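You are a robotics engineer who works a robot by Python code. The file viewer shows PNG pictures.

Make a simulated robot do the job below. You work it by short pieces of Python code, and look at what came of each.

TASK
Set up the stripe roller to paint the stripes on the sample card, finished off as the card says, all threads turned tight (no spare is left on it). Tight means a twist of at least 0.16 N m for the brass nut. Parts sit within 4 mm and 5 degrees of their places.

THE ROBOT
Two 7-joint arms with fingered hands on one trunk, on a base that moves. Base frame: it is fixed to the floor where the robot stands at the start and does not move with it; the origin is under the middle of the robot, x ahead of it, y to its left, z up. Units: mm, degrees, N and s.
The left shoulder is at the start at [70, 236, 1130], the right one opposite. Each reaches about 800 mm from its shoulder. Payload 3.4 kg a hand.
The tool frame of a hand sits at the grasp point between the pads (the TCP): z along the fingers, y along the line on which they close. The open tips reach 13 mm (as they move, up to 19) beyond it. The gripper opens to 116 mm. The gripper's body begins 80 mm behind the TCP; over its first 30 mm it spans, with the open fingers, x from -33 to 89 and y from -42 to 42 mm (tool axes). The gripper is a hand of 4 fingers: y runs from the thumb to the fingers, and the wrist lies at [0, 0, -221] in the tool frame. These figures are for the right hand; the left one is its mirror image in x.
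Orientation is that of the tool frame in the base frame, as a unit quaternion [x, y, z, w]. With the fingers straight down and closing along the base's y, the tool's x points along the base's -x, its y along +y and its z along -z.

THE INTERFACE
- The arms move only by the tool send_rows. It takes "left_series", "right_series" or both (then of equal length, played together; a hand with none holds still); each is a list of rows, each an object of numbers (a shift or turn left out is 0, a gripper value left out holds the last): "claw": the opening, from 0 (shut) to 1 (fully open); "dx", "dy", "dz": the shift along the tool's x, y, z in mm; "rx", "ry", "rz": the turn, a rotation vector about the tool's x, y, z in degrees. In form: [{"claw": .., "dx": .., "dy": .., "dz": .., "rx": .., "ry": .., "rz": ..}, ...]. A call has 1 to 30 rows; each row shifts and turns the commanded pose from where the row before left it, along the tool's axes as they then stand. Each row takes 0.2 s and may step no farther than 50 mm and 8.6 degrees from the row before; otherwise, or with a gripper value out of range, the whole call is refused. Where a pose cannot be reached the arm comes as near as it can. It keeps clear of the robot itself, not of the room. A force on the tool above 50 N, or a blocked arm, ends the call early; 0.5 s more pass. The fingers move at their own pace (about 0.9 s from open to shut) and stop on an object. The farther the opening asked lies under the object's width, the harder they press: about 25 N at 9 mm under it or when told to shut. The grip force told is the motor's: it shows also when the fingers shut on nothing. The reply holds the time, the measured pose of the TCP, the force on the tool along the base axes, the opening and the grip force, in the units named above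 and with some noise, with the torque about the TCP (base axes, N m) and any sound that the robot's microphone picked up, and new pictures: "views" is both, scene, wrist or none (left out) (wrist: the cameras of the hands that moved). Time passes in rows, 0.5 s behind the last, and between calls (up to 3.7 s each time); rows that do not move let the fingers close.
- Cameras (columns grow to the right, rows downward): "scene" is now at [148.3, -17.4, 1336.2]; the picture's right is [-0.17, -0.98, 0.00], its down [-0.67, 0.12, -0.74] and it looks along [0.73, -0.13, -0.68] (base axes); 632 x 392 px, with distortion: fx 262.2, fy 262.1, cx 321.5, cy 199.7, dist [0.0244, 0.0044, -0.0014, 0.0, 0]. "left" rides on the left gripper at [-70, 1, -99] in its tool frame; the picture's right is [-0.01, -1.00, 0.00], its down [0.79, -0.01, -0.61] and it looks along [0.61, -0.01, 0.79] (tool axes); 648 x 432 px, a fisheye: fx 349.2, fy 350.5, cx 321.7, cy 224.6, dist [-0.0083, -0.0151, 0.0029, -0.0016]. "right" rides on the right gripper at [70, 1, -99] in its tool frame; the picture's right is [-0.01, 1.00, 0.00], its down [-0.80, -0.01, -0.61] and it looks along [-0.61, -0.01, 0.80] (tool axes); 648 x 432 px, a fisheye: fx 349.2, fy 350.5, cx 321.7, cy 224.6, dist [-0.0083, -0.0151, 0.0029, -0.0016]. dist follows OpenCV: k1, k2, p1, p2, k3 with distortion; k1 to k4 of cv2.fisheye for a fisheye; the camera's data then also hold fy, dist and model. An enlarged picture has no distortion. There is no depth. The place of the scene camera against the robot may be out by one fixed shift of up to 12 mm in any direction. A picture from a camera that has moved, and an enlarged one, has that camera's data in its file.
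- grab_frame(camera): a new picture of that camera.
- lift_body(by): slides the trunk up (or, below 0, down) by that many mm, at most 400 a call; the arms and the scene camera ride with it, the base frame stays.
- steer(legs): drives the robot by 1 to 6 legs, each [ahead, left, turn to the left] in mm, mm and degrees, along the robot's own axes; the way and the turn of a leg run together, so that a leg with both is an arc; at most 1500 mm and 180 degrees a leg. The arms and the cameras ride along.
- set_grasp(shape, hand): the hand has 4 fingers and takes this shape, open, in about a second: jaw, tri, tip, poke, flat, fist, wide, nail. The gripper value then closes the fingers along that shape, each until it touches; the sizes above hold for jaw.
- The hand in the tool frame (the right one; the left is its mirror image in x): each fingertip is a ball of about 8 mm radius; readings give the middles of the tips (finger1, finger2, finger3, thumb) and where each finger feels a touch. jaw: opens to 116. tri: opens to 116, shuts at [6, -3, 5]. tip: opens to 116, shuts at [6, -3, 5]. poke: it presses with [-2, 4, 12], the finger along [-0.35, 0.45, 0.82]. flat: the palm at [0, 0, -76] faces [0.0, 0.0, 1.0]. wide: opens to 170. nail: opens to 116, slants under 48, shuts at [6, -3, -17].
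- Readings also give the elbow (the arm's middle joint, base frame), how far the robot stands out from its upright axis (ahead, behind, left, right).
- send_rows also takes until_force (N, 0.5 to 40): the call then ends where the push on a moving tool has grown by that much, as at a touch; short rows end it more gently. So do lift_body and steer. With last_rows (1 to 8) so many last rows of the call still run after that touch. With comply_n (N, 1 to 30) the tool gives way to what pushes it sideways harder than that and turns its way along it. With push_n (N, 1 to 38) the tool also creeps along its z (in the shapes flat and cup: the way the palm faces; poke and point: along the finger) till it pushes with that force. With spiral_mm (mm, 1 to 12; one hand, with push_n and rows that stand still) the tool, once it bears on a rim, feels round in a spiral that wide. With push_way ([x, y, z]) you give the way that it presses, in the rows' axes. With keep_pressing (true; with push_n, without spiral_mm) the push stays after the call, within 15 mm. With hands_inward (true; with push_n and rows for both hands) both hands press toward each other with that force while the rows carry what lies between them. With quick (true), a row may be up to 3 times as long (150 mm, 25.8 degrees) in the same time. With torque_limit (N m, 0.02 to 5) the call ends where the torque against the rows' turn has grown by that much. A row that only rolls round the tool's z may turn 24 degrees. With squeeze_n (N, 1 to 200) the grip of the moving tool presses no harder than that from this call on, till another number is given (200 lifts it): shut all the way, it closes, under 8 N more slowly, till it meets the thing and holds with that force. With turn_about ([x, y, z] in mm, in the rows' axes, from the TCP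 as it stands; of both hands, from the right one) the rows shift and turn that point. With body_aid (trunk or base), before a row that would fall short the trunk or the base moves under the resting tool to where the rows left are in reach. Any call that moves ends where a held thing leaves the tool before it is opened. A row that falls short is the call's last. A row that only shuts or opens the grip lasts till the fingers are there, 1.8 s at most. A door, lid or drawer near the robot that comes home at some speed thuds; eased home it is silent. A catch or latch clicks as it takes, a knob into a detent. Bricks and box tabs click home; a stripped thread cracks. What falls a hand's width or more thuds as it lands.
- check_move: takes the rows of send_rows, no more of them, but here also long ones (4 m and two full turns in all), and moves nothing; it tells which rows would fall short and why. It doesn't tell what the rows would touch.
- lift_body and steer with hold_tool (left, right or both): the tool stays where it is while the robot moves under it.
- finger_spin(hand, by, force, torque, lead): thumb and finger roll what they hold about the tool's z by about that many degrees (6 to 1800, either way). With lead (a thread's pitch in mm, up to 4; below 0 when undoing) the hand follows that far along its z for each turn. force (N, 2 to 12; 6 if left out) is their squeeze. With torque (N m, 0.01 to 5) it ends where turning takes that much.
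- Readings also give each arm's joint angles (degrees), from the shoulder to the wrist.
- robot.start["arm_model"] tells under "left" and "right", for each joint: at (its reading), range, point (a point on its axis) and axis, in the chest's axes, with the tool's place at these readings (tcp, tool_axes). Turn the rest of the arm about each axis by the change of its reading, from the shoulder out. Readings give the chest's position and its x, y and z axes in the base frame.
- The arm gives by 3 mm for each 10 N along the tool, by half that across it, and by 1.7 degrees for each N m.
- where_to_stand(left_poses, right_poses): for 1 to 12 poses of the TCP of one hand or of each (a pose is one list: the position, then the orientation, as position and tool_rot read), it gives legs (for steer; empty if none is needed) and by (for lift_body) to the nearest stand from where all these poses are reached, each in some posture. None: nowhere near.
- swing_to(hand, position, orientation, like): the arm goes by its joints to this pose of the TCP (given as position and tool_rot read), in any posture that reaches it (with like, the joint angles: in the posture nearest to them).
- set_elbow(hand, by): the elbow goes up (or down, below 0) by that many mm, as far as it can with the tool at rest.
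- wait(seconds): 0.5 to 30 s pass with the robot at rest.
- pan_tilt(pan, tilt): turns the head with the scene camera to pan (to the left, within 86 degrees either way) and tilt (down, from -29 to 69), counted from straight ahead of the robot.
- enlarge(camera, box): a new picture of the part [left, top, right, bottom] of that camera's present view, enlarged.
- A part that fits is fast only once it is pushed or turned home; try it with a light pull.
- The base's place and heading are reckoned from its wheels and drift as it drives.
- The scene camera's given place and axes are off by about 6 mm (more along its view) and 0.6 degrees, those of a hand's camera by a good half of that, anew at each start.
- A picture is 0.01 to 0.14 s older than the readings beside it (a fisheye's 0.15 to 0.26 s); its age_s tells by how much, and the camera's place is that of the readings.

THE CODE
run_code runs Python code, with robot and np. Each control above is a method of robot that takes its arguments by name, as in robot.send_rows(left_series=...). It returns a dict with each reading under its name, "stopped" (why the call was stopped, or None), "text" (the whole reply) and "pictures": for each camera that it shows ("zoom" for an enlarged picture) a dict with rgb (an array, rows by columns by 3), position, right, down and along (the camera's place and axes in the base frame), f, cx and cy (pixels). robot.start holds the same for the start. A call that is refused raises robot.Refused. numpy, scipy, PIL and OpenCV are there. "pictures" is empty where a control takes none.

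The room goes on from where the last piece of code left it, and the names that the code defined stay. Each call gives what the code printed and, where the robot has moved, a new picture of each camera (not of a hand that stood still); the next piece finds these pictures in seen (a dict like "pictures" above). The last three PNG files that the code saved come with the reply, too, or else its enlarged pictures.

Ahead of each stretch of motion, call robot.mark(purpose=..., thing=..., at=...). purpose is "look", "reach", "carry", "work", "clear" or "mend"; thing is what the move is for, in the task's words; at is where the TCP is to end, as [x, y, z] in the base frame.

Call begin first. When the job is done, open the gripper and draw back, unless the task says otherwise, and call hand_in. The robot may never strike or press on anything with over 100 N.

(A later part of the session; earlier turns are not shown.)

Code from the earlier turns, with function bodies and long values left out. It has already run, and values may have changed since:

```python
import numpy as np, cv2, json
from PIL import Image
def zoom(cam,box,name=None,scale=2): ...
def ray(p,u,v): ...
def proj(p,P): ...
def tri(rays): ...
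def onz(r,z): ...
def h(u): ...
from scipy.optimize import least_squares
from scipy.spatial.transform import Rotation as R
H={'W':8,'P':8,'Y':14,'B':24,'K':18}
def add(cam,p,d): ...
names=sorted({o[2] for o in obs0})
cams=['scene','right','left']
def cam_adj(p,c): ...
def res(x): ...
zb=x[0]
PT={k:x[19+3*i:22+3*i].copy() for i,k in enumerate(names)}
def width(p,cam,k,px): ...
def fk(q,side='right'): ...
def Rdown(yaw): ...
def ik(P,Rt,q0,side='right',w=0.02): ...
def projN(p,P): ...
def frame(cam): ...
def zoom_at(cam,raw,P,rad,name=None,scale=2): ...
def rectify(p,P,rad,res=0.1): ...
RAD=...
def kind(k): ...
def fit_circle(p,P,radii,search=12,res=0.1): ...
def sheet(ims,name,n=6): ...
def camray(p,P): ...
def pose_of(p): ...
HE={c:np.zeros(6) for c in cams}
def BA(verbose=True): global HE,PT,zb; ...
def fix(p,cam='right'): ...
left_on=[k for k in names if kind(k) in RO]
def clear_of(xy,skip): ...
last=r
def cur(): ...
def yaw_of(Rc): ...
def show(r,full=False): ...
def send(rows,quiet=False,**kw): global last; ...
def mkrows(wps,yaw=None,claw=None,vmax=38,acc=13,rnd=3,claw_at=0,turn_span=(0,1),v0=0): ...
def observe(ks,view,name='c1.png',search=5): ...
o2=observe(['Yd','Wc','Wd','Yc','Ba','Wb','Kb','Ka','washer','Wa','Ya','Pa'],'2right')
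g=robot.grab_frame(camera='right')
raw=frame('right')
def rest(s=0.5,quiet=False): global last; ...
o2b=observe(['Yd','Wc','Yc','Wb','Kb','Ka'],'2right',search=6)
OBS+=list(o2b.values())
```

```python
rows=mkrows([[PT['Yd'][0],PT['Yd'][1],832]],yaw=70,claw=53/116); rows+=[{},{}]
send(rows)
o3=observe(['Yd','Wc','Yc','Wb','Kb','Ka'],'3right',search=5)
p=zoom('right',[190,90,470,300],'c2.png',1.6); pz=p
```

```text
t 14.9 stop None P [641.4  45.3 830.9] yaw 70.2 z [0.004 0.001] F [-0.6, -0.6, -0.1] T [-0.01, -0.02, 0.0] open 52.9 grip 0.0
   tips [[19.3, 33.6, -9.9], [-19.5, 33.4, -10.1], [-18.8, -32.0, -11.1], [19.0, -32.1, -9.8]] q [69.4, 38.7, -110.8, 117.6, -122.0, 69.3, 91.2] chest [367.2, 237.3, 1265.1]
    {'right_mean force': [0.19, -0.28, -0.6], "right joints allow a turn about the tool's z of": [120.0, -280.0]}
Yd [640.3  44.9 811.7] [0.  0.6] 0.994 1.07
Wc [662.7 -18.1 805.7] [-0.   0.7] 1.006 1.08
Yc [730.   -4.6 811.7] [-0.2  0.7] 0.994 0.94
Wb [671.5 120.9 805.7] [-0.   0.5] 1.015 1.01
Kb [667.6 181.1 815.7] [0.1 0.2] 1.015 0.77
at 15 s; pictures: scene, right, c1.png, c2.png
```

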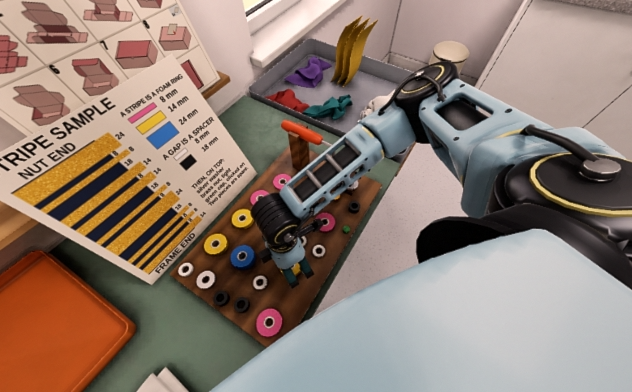

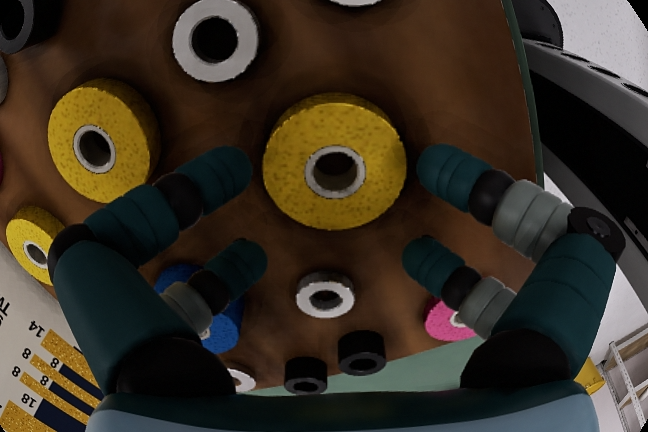

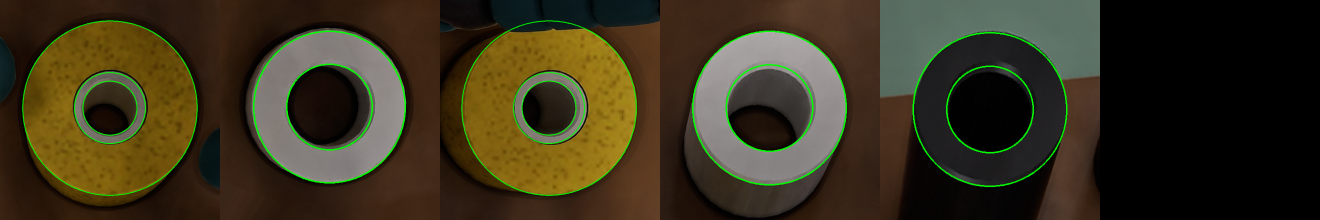

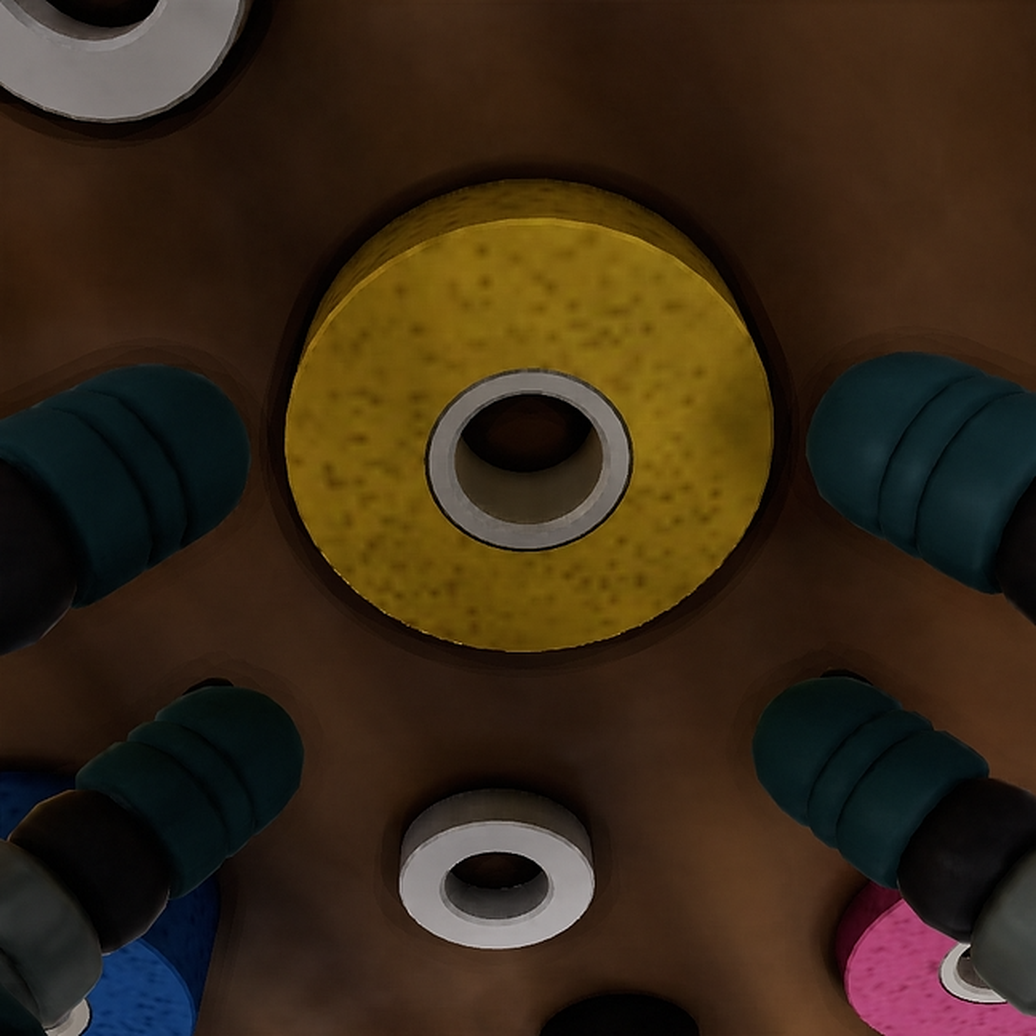

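```python
Pc,Rc=cur(); T_,Rm_=pose_of(pz)
print('cam in tool',Rc.inv().apply(T_-Pc).round(2)); print((Rc.inv().as_matrix()@Rm_).round(4))
p0=robot.start['pictures']['right']; Rs=R.from_quat(robot.start['right_tool_rot']); print(Rs.inv().apply(p0['position']-robot.start['right_position']),(Rs.inv().as_matrix()@pose_of(p0)[1]).round(4))
zf=fix(pz); tips=np.array(last['right_fingertips']); im=cv2.resize(pz['rgb'],None,fx=1.6,fy=1.6,interpolation=cv2.INTER_CUBIC); im=np.clip(im.astype(float)*1.8,0,255).astype(np.uint8)
for t in tips:
    W_=Pc+Rc.apply(t); d=W_-zf['position']; d/=np.linalg.norm(d); a=np.cross(d,[0,0,1]); a/=np.linalg.norm(a); b=np.cross(d,a)
    th=np.linspace(0,2*np.pi,60); uv=(projN(zf,W_+8*(np.cos(th)[:,None]*a+np.sin(th)[:,None]*b))+.5)*1.6-.5
    cv2.polylines(im,[uv.round().astype(np.int32)],True,(255,255,0),1)
Image.fromarray(im).save('c1.png')
OBS+=list(o3.values()); BA()
```

```text
cam in tool [ 70.01   1.02 -98.55]
[[-0.0085 -0.794  -0.6079]
 [ 1.     -0.0075 -0.0042]
 [-0.0012 -0.6079  0.794 ]]
[ 69.3   2.3 -98.6] [[-0.0094 -0.7958 -0.6055]
 [ 1.     -0.0086 -0.0041]
 [-0.002  -0.6055  0.7958]]
cost 34.0 zb 797.59 2.22 odo [ 2.5   4.01 -0.14]
[[-0.73  8.83 -0.56  0.01  0.36  0.28]
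 [-4.84  1.62  3.47 -0.47  0.17  0.1 ]
 [ 0.64  2.73 -0.79 -0.07  0.05  0.13]]
sd right [0.8  1.4  1.72 0.07 0.14 0.16]
0left [ 0.08 -0.07  0.06 -0.02  0.   -0.08]
0right [ 0.06  0.02 -0.04 -0.05  0.04  0.07]
0scene [-0.    0.02 -0.    0.    0.01  0.01]
1left [-0.06  0.13 -0.08  0.01  0.    0.09]
1right [-0.26 -0.25  0.16  0.05 -0.07  0.03]
2right [ 0.18  0.53  0.28 -0.02  0.05 -0.07]
3right [-0.08 -0.19 -0.34 -0.   -0.   -0.03]
{'Ba': [744.8, 102.2, 821.6], 'Bb': [739.8, -150.0, 821.6], 'Ka': [714.7, 199.3, 815.6], 'Kb': [667.1, 181.2, 815.6], 'Kc': [734.0, -79.6, 815.5], 'Kd': [607.2, -186.7, 815.6], 'Pa': [594.5, 170.3, 805.6], 'Pb': [836.3, -50.0, 805.6], 'Pc': [825.4, -132.6, 805.6], 'Pd': [645.2, -101.1, 805.6], 'Wa': [836.4, 205.9, 805.6], 'Wb': [671.1, 120.7, 805.6], 'Wc': [662.4, -18.6, 805.6], 'Wd': [608.0, -26.4, 805.5], 'We': [784.4, -74.3, 805.5], 'Ya': [826.6, 119.2, 811.5], 'Yb': [827.2, 26.9, 811.6], 'Yc': [729.8, -5.1, 811.6], 'Yd': [639.8, 44.5, 811.6], 'cap': [586.9, -117.4, 813.5], 'corner': [585.8, -309.1, 798.4], 'flange': [654.2, -239.0, 824.9], 'nut': [671.2, -184.3, 811.7], 'shoulder': [654.7, -238.5, 1048.7], 'tip': [654.0, -238.6, 1077.0], 'washer': [778.1, 193.1, 805.1]}
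at 15 s; pictures: c1.png
```

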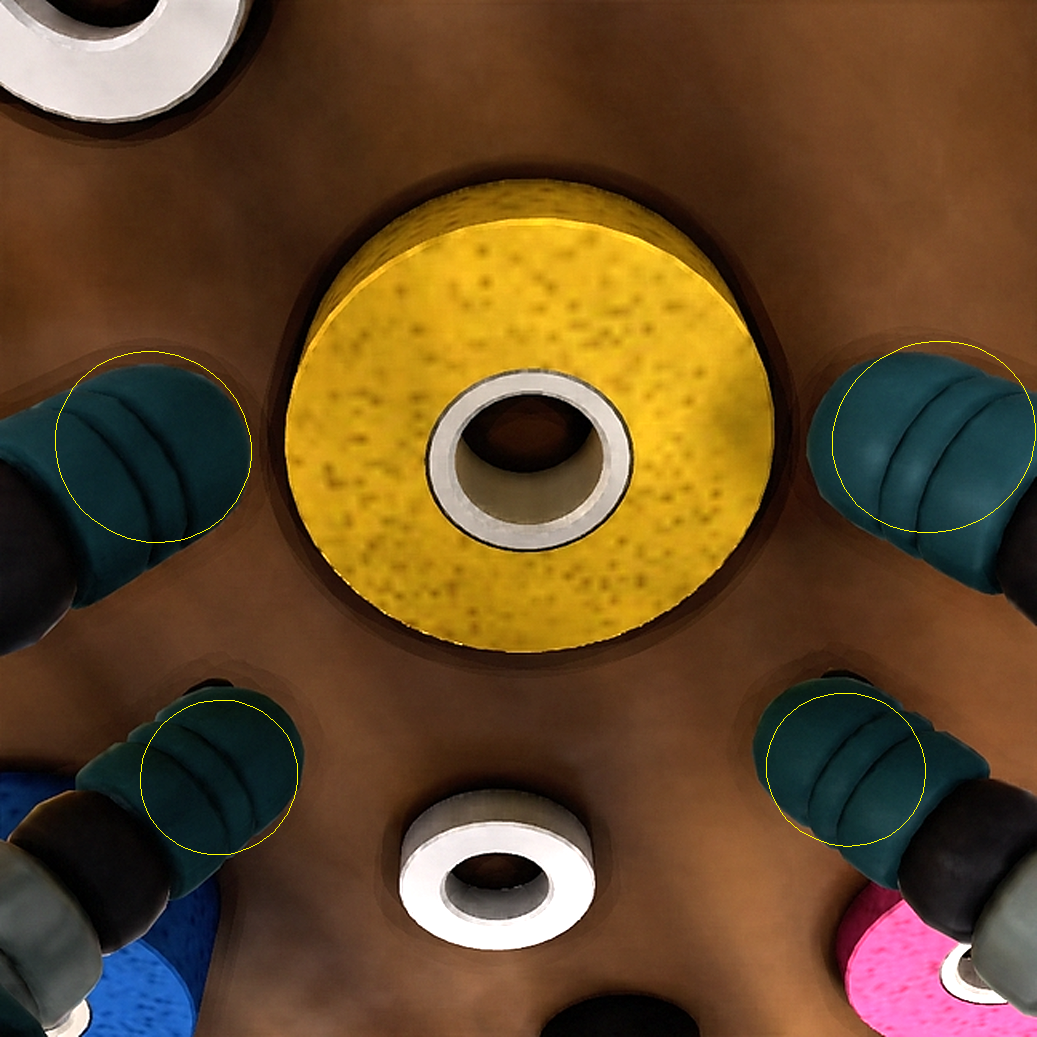

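```python
def lin(tgt,step,first=None):
    P0,Rc=cur(); d=Rc.inv().apply(np.array(tgt,float)-P0); n=max(1,int(np.ceil(np.linalg.norm(d)/step)))
    return [dict(dx=float(d[0]/n),dy=float(d[1]/n),dz=float(d[2]/n)) for _ in range(n)]
def poly(wps,step):
    P0,Rc=cur(); rows=[]
    for w in wps:
        w=np.array(w,float); d=Rc.inv().apply(w-P0); n=max(1,int(np.ceil(np.linalg.norm(d)/step-1e-6))); P0=w
        rows+=[dict(dx=float(d[0]/n),dy=float(d[1]/n),dz=float(d[2]/n)) for _ in range(n)]
    return rows
x_,y_=PT['Yd'][:2]
send(poly([[x_,y_,818],[x_,y_,790]],5),until_force=3)
p=zoom('right',[190,90,470,330],'c2.png',1.3)
```

```text
t 17.3 stop stopped in row 9 (right hand): the force on the tool changed by as much as was asked; the commanded pose now lies on the row's line, as far along as the tool got P [639.4  43.1 799.9] yaw 70.2 z [0.004 0.001] F [0.1, -0.9, 2.8] T [-0.01, 0.0, 0.0] open 52.4 grip 0.2
   tips [[18.7, 32.3, -10.9], [-18.5, 31.7, -10.7], [-18.8, -32.3, -10.0], [18.9, -32.8, -9.3]] q [65.8, 37.0, -112.0, 112.8, -125.2, 66.2, 90.6] chest [367.1, 237.1, 1263.4]
    {'right_touch': [[19.8, 32.8, -0.8], None, None, [21.4, -33.0, -1.2]], "right joints allow a turn about the tool's z of": [120.0, -280.0], 'stopped in row 9 (right hand)': "the force on the tool changed by as much as was asked; the commanded pose now lies on the row's line, as far along as the tool got"}
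at 17 s; pictures: scene, right, c2.png
```

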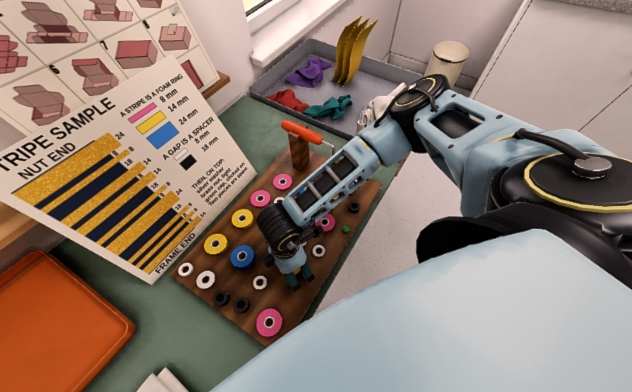

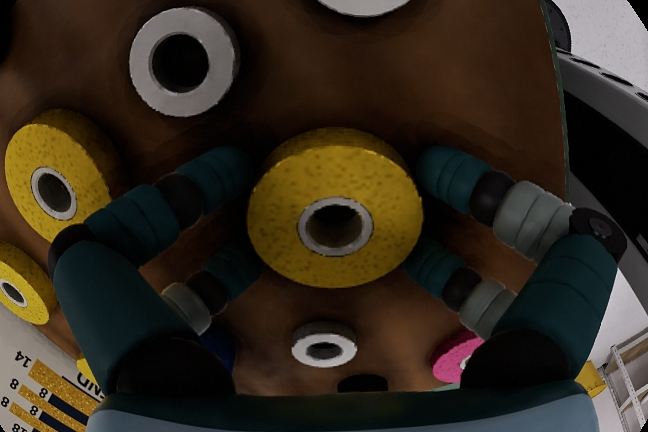

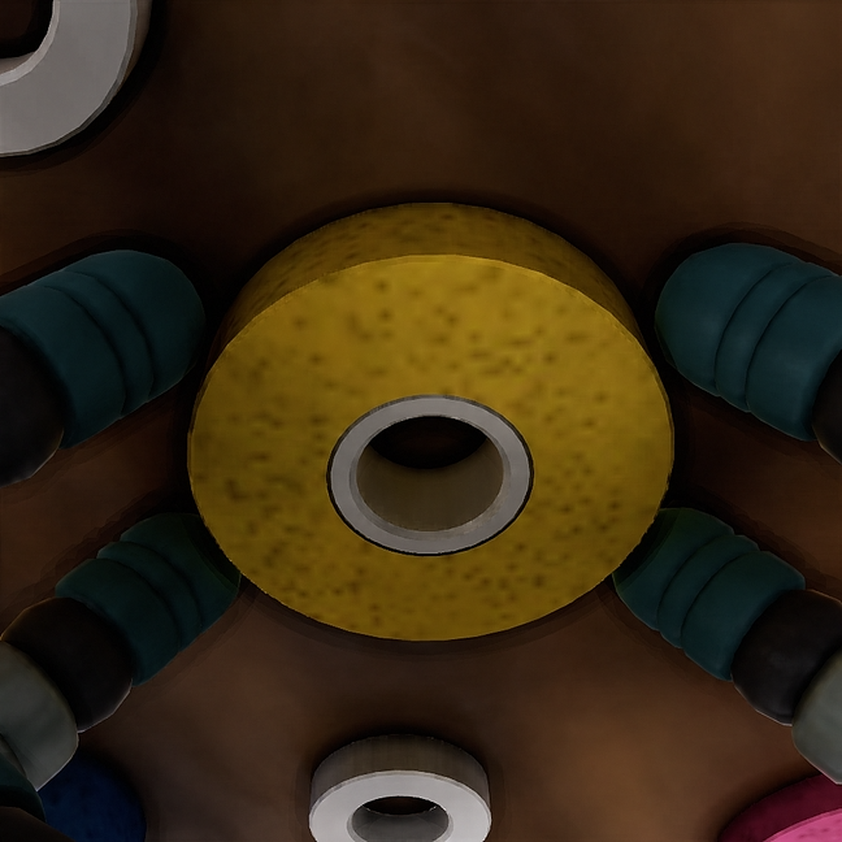

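```python
send([dict(claw=0,dz=1.0),dict(dz=1.0),{},{}],squeeze_n=8)
p=zoom('right',[190,90,470,330],'c2.png',1.3)
```

```text
t 18.6 stop None P [640.9  44.1 796.5] yaw 70.2 z [0.005 0.003] F [0.3, -0.9, 0.9] T [0.01, -0.02, 0.01] open 46.5 grip 8.1
   tips [[19.5, 28.9, -13.5], [-19.3, 26.1, -13.7], [-19.3, -28.8, -13.4], [18.7, -26.9, -14.7]] q [65.5, 36.9, -112.0, 112.1, -125.2, 65.9, 90.2] chest [366.9, 237.1, 1263.5]
    {'right_mean force': [0.18, -0.39, 0.74], 'right_touch': [[15.1, 24.4, -13.6], [-16.1, 22.0, -13.7], [-15.2, -24.3, -13.2], [15.6, -23.4, -13.9]], "right joints allow a turn about the tool's z of": [120.0, -280.0]}
at 19 s; pictures: scene, right, c2.png
```

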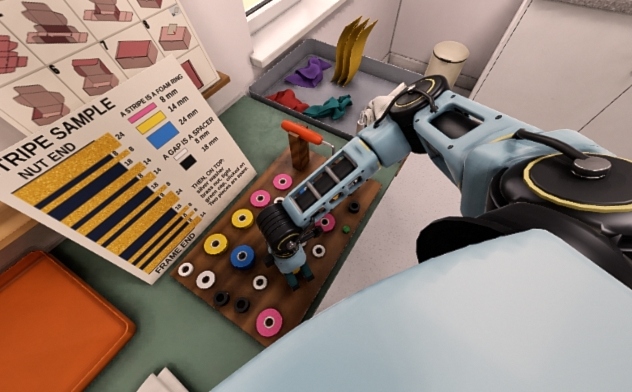

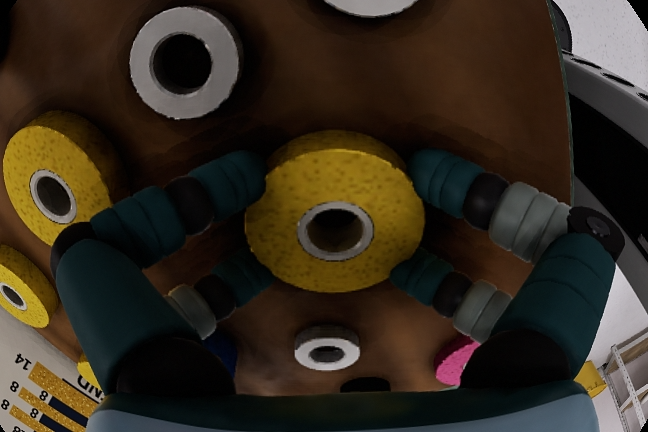

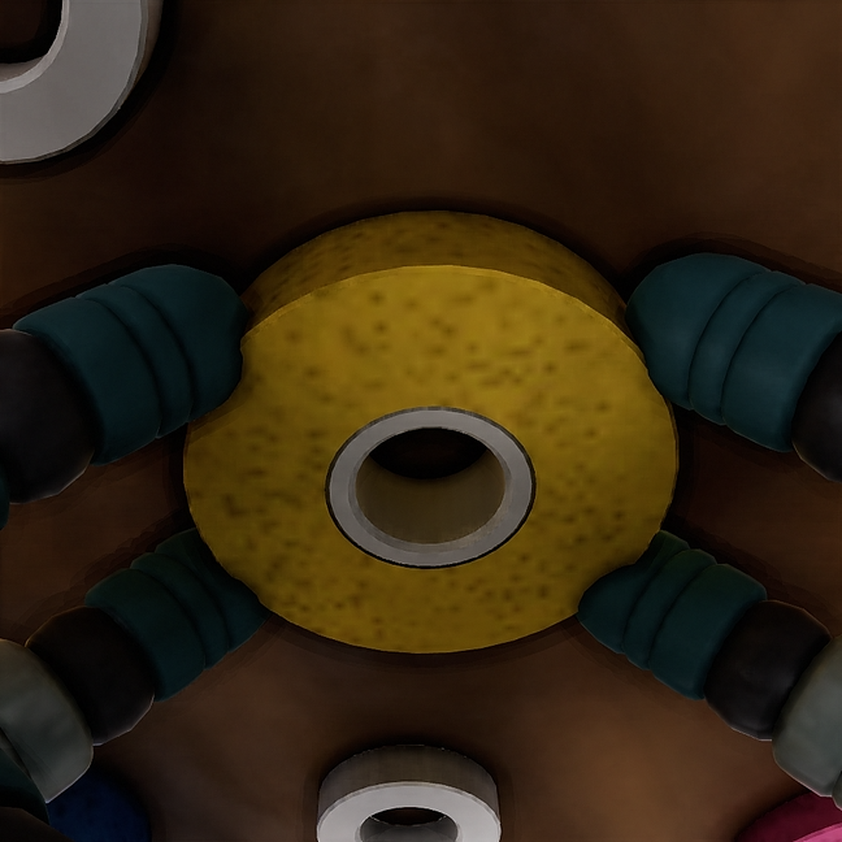

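```python
ZB_TOUCH=801.0
def BA(verbose=True):
    global PT,zb,HE
    views=sorted({o['view'] for o in OBS}); nv=len(views)
    vi=np.array([views.index(o['view']) for o in OBS]); ci=np.array([cams.index(o['cam']) for o in OBS]); ki=np.array([names.index(o['k']) for o in OBS])
    Tp=np.array([o['pose'][0] for o in OBS]); Rp=np.array([o['pose'][1] for o in OBS]); D=np.array([o['d'] for o in OBS]); old=np.array([o['old'] for o in OBS]); sg=np.array([o['s'] for o in OBS])
    def unpack(x): return x[0],x[1:19].reshape(3,6),x[19:22],x[22:22+6*nv].reshape(nv,6),x[22+6*nv:].reshape(-1,3)
    def f(x):
        z0,C,od,V,P=unpack(x); Q=P[ki].copy()
        Q[old]=R.from_euler('z',od[2],degrees=True).apply(Q[old]-[700,0,0])+[700+od[0],od[1],0]
        c=np.einsum('nji,nj->ni',Rp,Q-Tp)-C[ci,:3]-V[vi,:3]
        c=R.from_rotvec(np.radians(C[ci,3:]+V[vi,3:])).inv().apply(c); c/=np.linalg.norm(c,axis=1)[:,None]
        r=[((c-D)/sg[:,None]).ravel(),C[0]/[7,7,7,.5,.5,.5],(C[1:]/[3,3,3,.35,.35,.35]).ravel(),od/[8,8,1],(V/[.5,.5,.5,.08,.08,.08]).ravel()]
        e=[(z0-ZB_TOUCH)/0.6]
        for i,k in enumerate(names):
            if len(k)==2: e.append((P[i,2]-z0-H[k[0]])/0.15)
            if k=='corner': e.append((P[i,2]-z0)/0.5)
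        e+=list((P[names.index('tip')]-P[names.index('shoulder')])[:2]/0.15)
        return np.concatenate(r+[e])
    x0=np.r_[zb,np.concatenate([HE[c] for c in cams]),np.zeros(3+6*nv),np.concatenate([PT[k] for k in names])]
    s=least_squares(f,x0,loss='soft_l1',f_scale=2); z0,C,od,V,P=unpack(s.x)
    zb=z0; HE={c:C[i].copy() for i,c in enumerate(cams)}; PT={k:P[i].copy() for i,k in enumerate(names)}
    if verbose:
        print('cost',round(s.cost,1),'zb',round(zb,2),'odo',od.round(2),'HE right',C[1].round(2))
        print({k:PT[k].round(1).tolist() for k in ('Yd','Wc','tip','shoulder','flange')})
BA()
# nominal camera mount in the tool frame
CAMT=np.array([69.9,1.2,-98.6]); CAMR=R.from_matrix([[-0.009,-0.795,-0.6067],[1,-0.008,-0.0041],[-0.0016,-0.6067,0.795]]).as_matrix()
def toolcam(p):
    # picture with its camera placed in the frame (x,-y,-z) of the tool, so that z is up
    F=np.diag([1.,-1,-1]); q=dict(p); q['position']=F@CAMT; q['right'],q['down'],q['along']=(F@CAMR).T
    return fix(q)
def in_hand(k,ztop,name='c1.png',c0=(0,0),search=5,solve=True):
    raw=toolcam(frame('right')); P=np.array([c0[0],-c0[1],-ztop]); rad=RAD[kind(k)]
    z=toolcam(zoom_at('right',raw,P,max(rad)+7)); c,sc,v,im=fit_circle(z,P,rad,search=search)
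    sc0={'W':1.014,'K':1.012}.get(kind(k),0.996)
    c2=z['position']+(c-z['position'])*sc0/sc
    if name: Image.fromarray(np.hstack([cv2.resize(im,(440,440)),cv2.resize(z['rgb'],(440,440),interpolation=cv2.INTER_AREA)])).save(name)
    F=np.array([1,-1,-1]); print('in hand',k,(c*F).round(2),'scale',round(sc,3),'by size',(c2*F).round(2),'score',round(float(v),2))
    return c*F,c2*F
in_hand('Yd',-18.5)
raw=toolcam(frame('right'))
for n,uv in [('tip',(437,175)),('dip',(487,197)),('pip',(598,233)),('mcp',(520,385))]:
    o_,d_=ray(raw,*uv); print(n,((o_+d_*(19-o_[0])/d_[0])*[1,-1,-1]).round(1))
left_on.remove('Yd')
robot.mark(purpose='carry',thing='yellow foam ring',at=[654,-238,1030])
P0,_=cur(); SH=PT['tip'].copy()
pre=np.r_[SH[:2]-Rdown(70).apply([48,0,0])[:2],SH[2]+12]
rows=mkrows([P0+[0,0,60],[pre[0]-8,pre[1]+85,pre[2]-10],pre],yaw=70,acc=10)+[{},{},{}]
print(len(rows),pre); print(robot.check_move(right_series=rows)['text'])
```

```text
cost 33.2 zb 800.83 odo [ 1.96  3.83 -0.14] HE right [-4.79  3.44  1.15 -0.47  0.18  0.07]
{'Yd': [639.8, 44.5, 814.9], 'Wc': [662.3, -18.5, 808.8], 'tip': [654.8, -238.2, 1079.6], 'shoulder': [654.8, -238.2, 1051.7], 'flange': [654.3, -238.6, 828.1]}
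in hand Yd [  0.4    0.45 -18.5 ] scale 0.976 by size [ -0.95   0.53 -16.83] score 0.87
tip [ 19.   29.3 -16. ]
dip [ 19.   40.9 -27.1]
pip [ 19.   72.  -43.4]
mcp [ 19.   27.5 -80.3]
18 [ 671.18267725 -193.10245206 1091.64977929]
every row is in reach
right fingertips at the last pose, as now bent (base frame): [[637.0, -203.0, 1105.0], [652.0, -168.0, 1106.0], [703.0, -186.0, 1105.0], [689.0, -221.0, 1106.0]]
at 19 s; pictures: scene, c1.png
```

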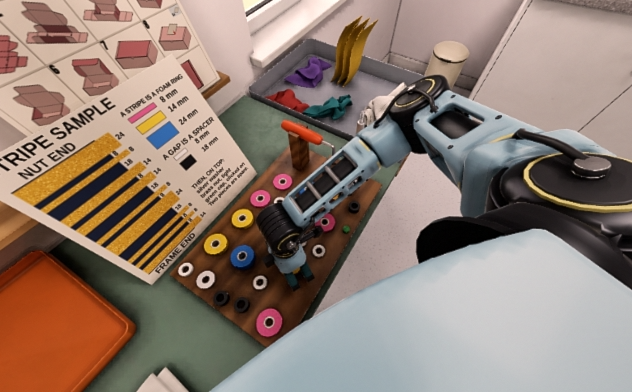

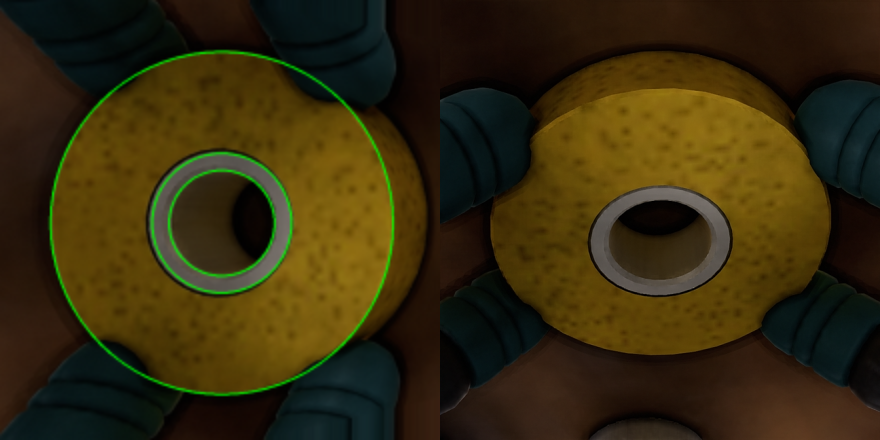

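```python
send(rows)
raw=frame('right')
z=zoom_at('right',fix(raw),PT['tip']-[0,0,14],26,'c1.png',1.5); zt=z; print({a:b for a,b in z.items() if a!='rgb'})
print((projN(fix(z),PT['tip'])+.5)*1.5,(projN(fix(z),PT['shoulder'])+.5)*1.5)
rawl=frame('left'); print(projN(fix(rawl,'left'),PT['tip']))
zl=zoom('left',[585,140,648,215],'c2.png',1.5); print((projN(fix(zl,'left'),PT['tip'])+.5)*1.5,(projN(fix(zl,'left'),PT['shoulder'])+.5)*1.5)
in_hand('Yd',-18.5,'c3.png')
```

```text
t 22.9 stop None P [ 669.2 -193.9 1090.7] yaw 69.6 z [-0.002 -0.004] F [0.2, 0.0, 0.2] T [0.0, -0.01, 0.01] open 46.8 grip 7.7
   tips [[19.5, 28.9, -13.5], [-19.3, 26.1, -13.7], [-19.3, -27.3, -13.4], [18.7, -26.9, -14.7]] q [95.0, 76.3, -86.8, 115.3, -85.8, 96.8, 43.0] chest [366.0, 235.8, 1263.9]
    {'right_mean force': [-0.02, -0.04, 0.11], 'right_touch': [[14.8, 24.8, -13.6], [-15.7, 21.7, -13.3], [-14.2, -24.4, -15.0], [16.4, -23.4, -13.8]], "right joints allow a turn about the tool's z of": [130.0, -210.0]}
{'position': array([ 644.8, -259.1, 1188. ]), 'right': array([-9.351e-01,  3.545e-01,  3.000e-04]), 'down': array([0.2827, 0.7451, 0.6041]), 'along': array([ 0.214 ,  0.565 , -0.7969]), 'f': 1169.7, 'cx': 307.6, 'cy': 947.8, 'age_s': 0.225}
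[506.19969575 510.32616138] [496.72082821 430.21547489]
[628.97697513 182.14055504]
[577.59121785 549.85784318] [457.63804081 493.37312533]
in hand Yd [ -0.    0.3 -18.5] scale 0.988 by size [ -0.54   0.33 -17.84] score 0.8
at 23 s; pictures: scene, right, c1.png, c2.png, c3.png
```

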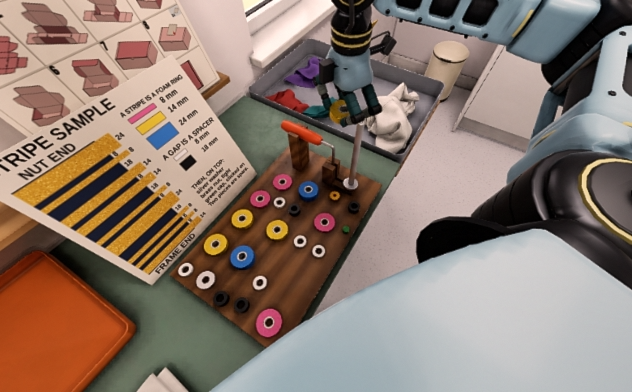

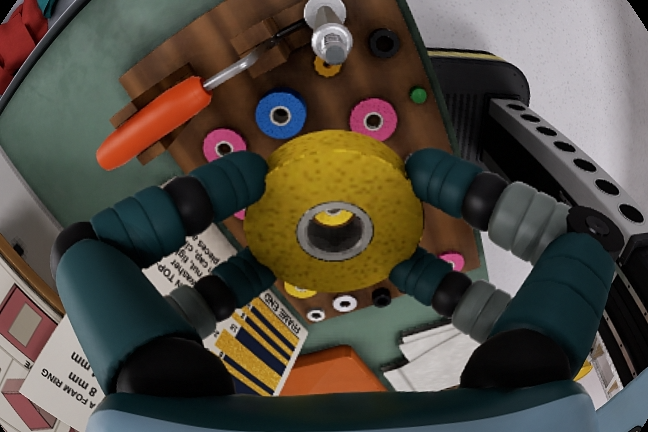

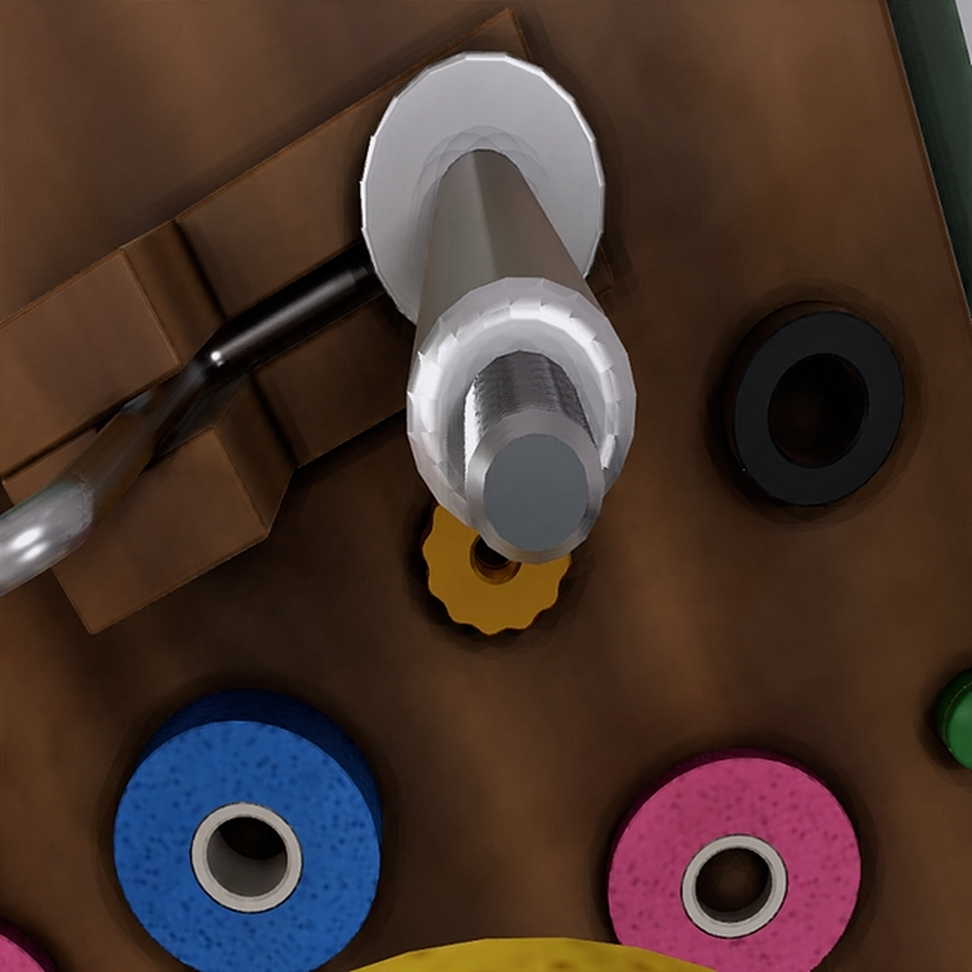

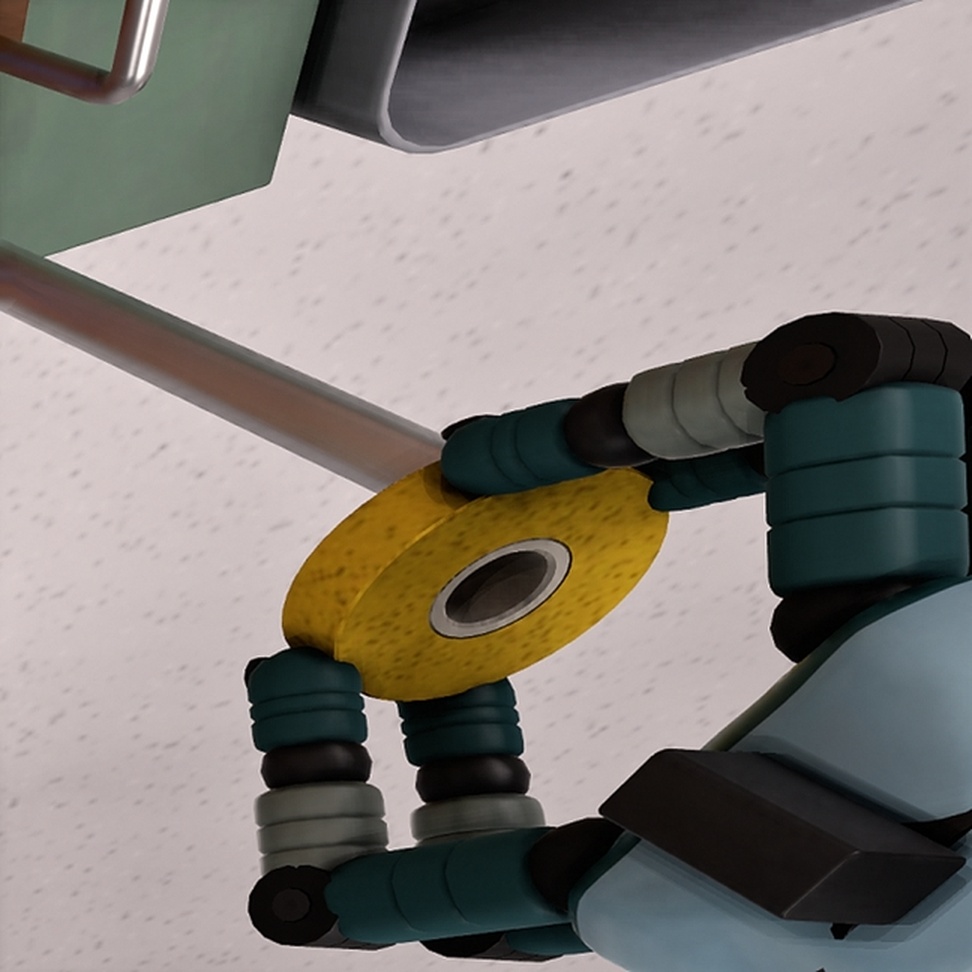

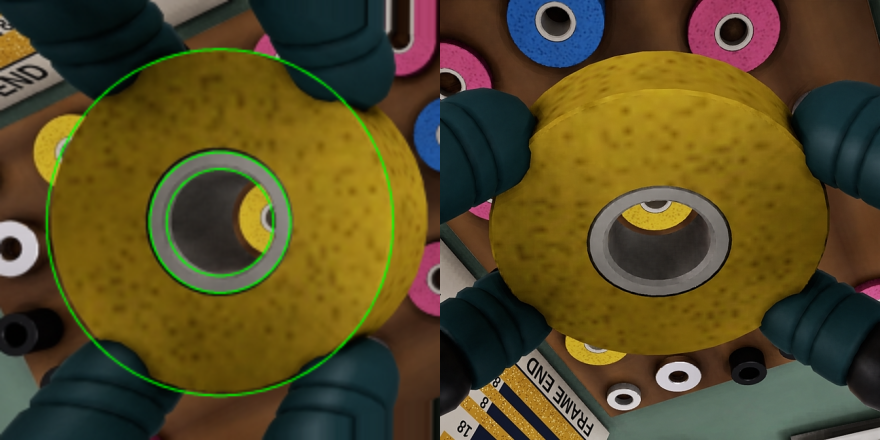

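```python
zf=fix(zt)
def h15(u): return (u+.5)/1.5-.5
print('tip',onz(ray(zf,h15(535.5),h15(489.5)),PT['tip'][2]).round(2))
c,sc,v,im1=fit_circle(zf,onz(ray(zf,h15(535.5),h15(489.5)),PT['tip'][2]),[3.0],search=1); print(c,sc,v); ctip=c
c2,sc,v,im2=fit_circle(zf,onz(ray(zf,h15(521),h15(408)),PT['shoulder'][2]-1),[7.9],search=1); print(c2,sc,v)
c3,sc,v,im3=fit_circle(zf,PT['flange'],[20.8],search=5); print(c3,sc,v)
sheet([im1,im2,im3],'c2.png',3)
o4=observe(['Kd','Bb','Pd'],'4right',search=5)
new=[dict(view='4right',cam='right',pose=pose_of(zt),k=k,d=camray(zf,cc),old=False,s=0.0007) for k,cc in(('tip',ctip),('flange',c3))]
OBS+=new+list(o4.values()); BA()
print('tip by ray',onz(ray(fix(zt),*projN(zf,ctip)),PT['tip'][2]).round(2)); print(in_hand('Yd',-18.5,None))
```

```text
tip [ 652.86 -238.58 1079.65]
[ 653.15977571 -237.88122728 1079.64977929] 1.042 0.7052151122691787
[ 652.90976373 -238.36405028 1050.70401108] 1.003 1.0493816505145597
[ 652.57987175 -238.7359309   828.14077579] 0.991 1.1472128677827098
Kd [ 605.7 -187.4  818.8] [-1.6 -0.9] 1.006 0.65
Bb [ 737.9 -150.4  824.8] [-1.8 -0.7] 0.994 1.18
Pd [ 643.6 -101.6  808.8] [-1.6 -0.6] 0.994 1.16
cost 36.0 zb 800.84 odo [ 2.57  2.74 -0.11] HE right [-4.51  3.02  1.02 -0.51  0.03  0.19]
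{'Yd': [639.5, 44.2, 814.9], 'Wc': [661.8, -18.9, 808.8], 'tip': [653.2, -238.1, 1079.8], 'shoulder': [653.3, -238.0, 1051.9], 'flange': [653.0, -238.6, 828.5]}
tip by ray [ 652.92 -238.18 1079.84]
in hand Yd [  0.45   0.3  -18.5 ] scale 0.985 by size [ -0.29   0.34 -17.59] score 0.8
(array([  0.45,   0.3 , -18.5 ]), array([ -0.29224942,   0.34066655, -17.59415617]))
at 23 s; pictures: c2.png, c1.png
```

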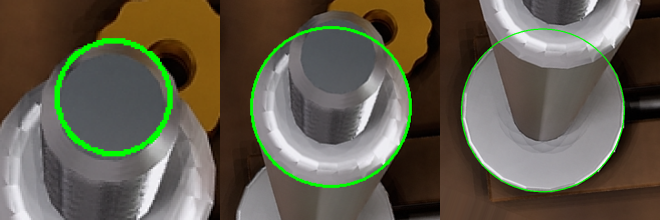

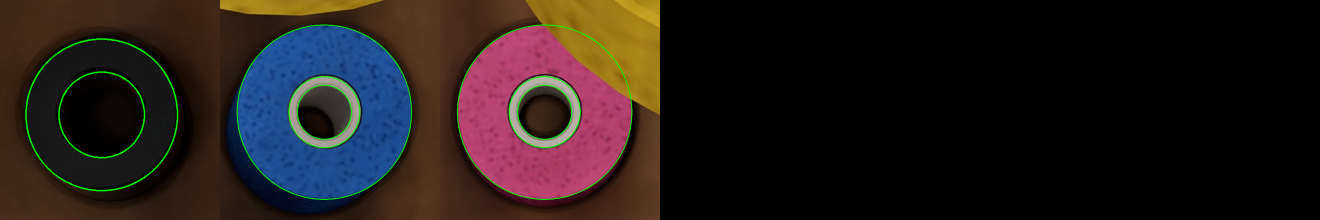

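```python
zT=toolcam(zt); P0,Rc=cur()
tt=onz(ray(zT,h15(535.5),h15(489.5)),PT['tip'][2]-P0[2])*[1,-1,-1]; print('tip in tool',tt, 'base',P0+Rc.apply(tt))
SH=np.array([652.9,-238.5,1079.8]); ZSH=1051.9; ZFL=828.3
xy=(P0+Rc.apply(tt-[0.2,0.3,0]))[:2]; print(xy)
rows=mkrows([[xy[0],xy[1],1088],[xy[0],xy[1],SH[2]-18.5]],yaw=69.6,vmax=16,acc=7,rnd=0)
rows=poly([[xy[0],xy[1],1086]],16)+[dict(dz=5),dict(dz=8),dict(dz=8),dict(dz=3.7),{},{}]
send(rows)
raw=frame('right'); zc=zoom('right',[285,180,385,280],'c1.png',1.5)
in_hand('Yd',-18.5,None)
```

```text
tip in tool [47.63348198  1.05936041 10.85845488] base [ 651.60872131 -238.23021773 1080.0531412 ]
[ 651.95956599 -238.14711026]
t 24.8 stop None P [ 652.4 -239.7 1063.3] yaw 69.8 z [-0.002 -0.004] F [0.4, -0.2, -0.4] T [0.03, 0.01, 0.02] open 47.0 grip 7.7
   tips [[19.2, 26.5, -14.2], [-19.3, 26.1, -13.7], [-19.1, -28.5, -14.4], [18.7, -26.9, -14.7]] q [91.3, 82.5, -87.5, 113.1, -88.7, 93.3, 34.4] chest [366.0, 235.7, 1263.9]
    {'right_mean force': [0.43, -0.45, -0.15], 'right_touch': [[15.3, 23.1, -14.1], [-16.7, 21.0, -14.2], [-15.6, -24.3, -14.2], [15.9, -23.1, -13.7]], "right joints allow a turn about the tool's z of": [130.0, -200.0]}
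in hand Yd [  0.9   0.2 -18.5] scale 0.976 by size [ -0.45   0.27 -16.84] score 0.84
at 25 s; pictures: scene, right, c1.png
```

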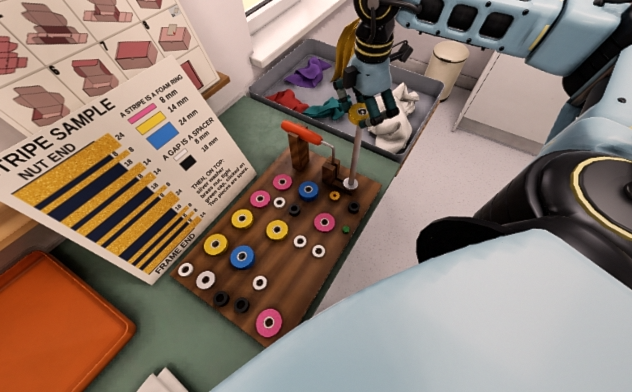

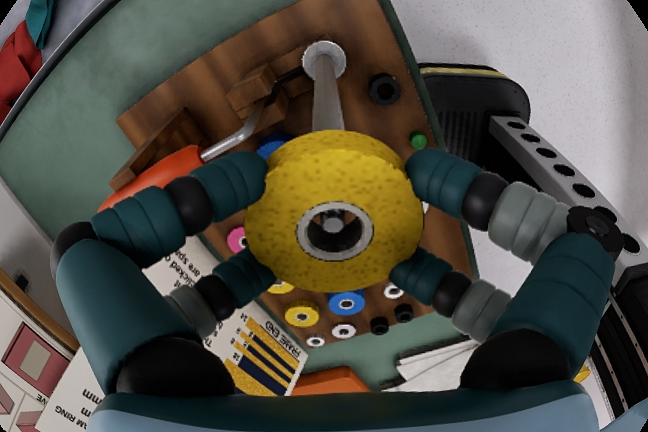

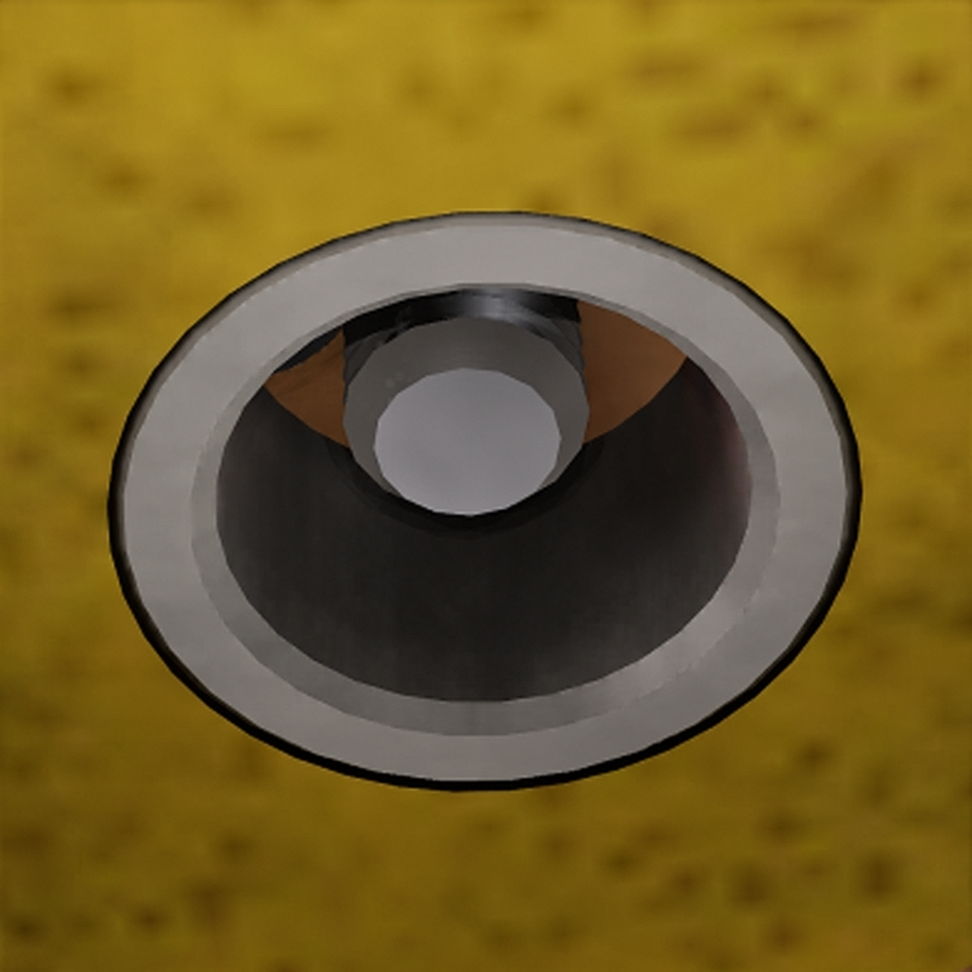

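```python
zT=toolcam(zc); P0,Rc=cur(); F3=np.array([1,-1,-1])
tt=onz(ray(zT,h15(467),h15(441)),SH[2]-P0[2])*F3; hub=onz(ray(zT,h15(485),h15(508)),18.5)*F3
chub,sc,v,im=fit_circle(zT,hub*F3,[11.6],search=1.5)
print('tip',tt.round(2),'hub',hub.round(2),(chub*F3).round(2),sc,'tip base',(P0+Rc.apply(tt)).round(2))
print('tip dia',np.linalg.norm(onz(ray(zT,h15(374),h15(441)),SH[2]-P0[2])-onz(ray(zT,h15(561),h15(441)),SH[2]-P0[2])),'stud',np.linalg.norm(onz(ray(zT,h15(345),h15(415)),SH[2]-P0[2]-1.5)-onz(ray(zT,h15(589),h15(415)),SH[2]-P0[2]-1.5)),'hole',np.linalg.norm(onz(ray(zT,h15(216),h15(494)),17.7)-onz(ray(zT,h15(752),h15(494)),17.7)))
d=tt-chub*F3
rows=[dict(dx=float(d[0]),dy=float(d[1]),dz=4)]+[dict(dz=5)]*8
send(rows,until_force=4)
```

```text
tip [  1.93  -0.19 -16.5 ] hub [  0.82   0.33 -18.5 ] [  0.42   0.28 -18.5 ] 0.982 tip base [ 651.95 -241.51 1079.81]
tip dia 5.913095877176853 stud 7.807316938678861 hole 16.91425338478292
t 27.1 stop None P [ 653.4 -240.6 1017.8] yaw 69.6 z [-0.    -0.003] F [-2.4, -0.3, 0.5] T [0.0, 0.02, 0.0] open 47.0 grip 8.2
   tips [[19.2, 26.5, -14.2], [-19.3, 26.1, -13.7], [-19.1, -28.5, -14.4], [18.7, -26.9, -14.7]] q [86.3, 82.3, -90.1, 112.6, -92.2, 86.6, 34.2] chest [366.2, 237.1, 1265.5]
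    {'right_touch': [[15.5, 23.1, -14.1], [-15.8, 22.0, -14.4], [-15.2, -24.1, -14.2], [16.7, -23.1, -13.5]], "right joints allow a turn about the tool's z of": [130.0, -200.0]}
at 27 s; pictures: scene, right
```

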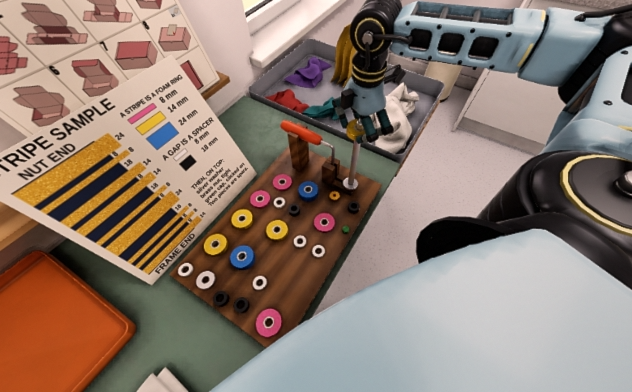

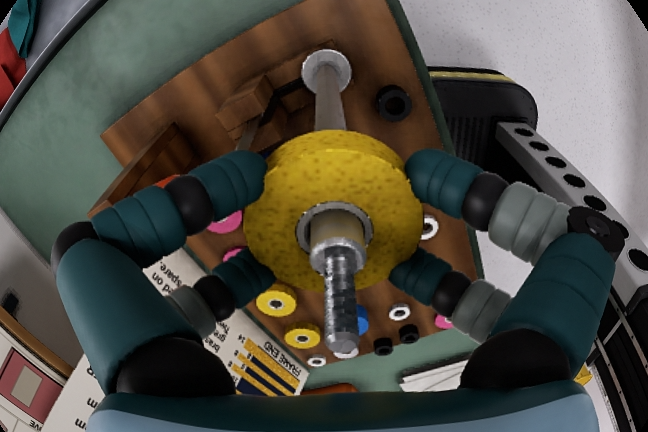

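```python
zc2=zoom('right',[295,290,390,385],'c1.png',1.2)
zs1=zoom('scene',[300,0,500,160],'c2.png',2)
zl1=zoom('left',[560,110,648,290],'c3.png',1.6)
for p in (zc2,zs1,zl1): print({a:b for a,b in p.items() if a!='rgb'})
POSE1=cur(); LAST1=dict(last)
```

```text
{'position': array([ 627.9, -304.5, 1117.5]), 'right': array([-9.358e-01,  3.527e-01, -8.000e-04]), 'down': array([0.2803, 0.745 , 0.6053]), 'along': array([ 0.214 ,  0.5662, -0.796 ]), 'f': 2075.0, 'cx': 187.1, 'cy': -392.3, 'age_s': 0.24}
{'position': array([ 461.7,  159.8, 1446.7]), 'right': array([-7.929e-01, -6.094e-01,  2.000e-04]), 'down': array([-0.5178,  0.6736, -0.5275]), 'along': array([ 0.3213, -0.4183, -0.8496]), 'f': 649.9, 'cx': 124.1, 'cy': 486.2, 'age_s': 0.026}
{'position': array([ 994.9,  217.6, 1453.9]), 'right': array([-2.754e-01, -9.613e-01, -4.000e-04]), 'down': array([-0.7639,  0.2187,  0.6071]), 'along': array([-0.5835,  0.1675, -0.7946]), 'f': 793.0, 'cx': -602.7, 'cy': 420.0, 'age_s': 0.18}
at 27 s; pictures: c1.png, c2.png, c3.png
```

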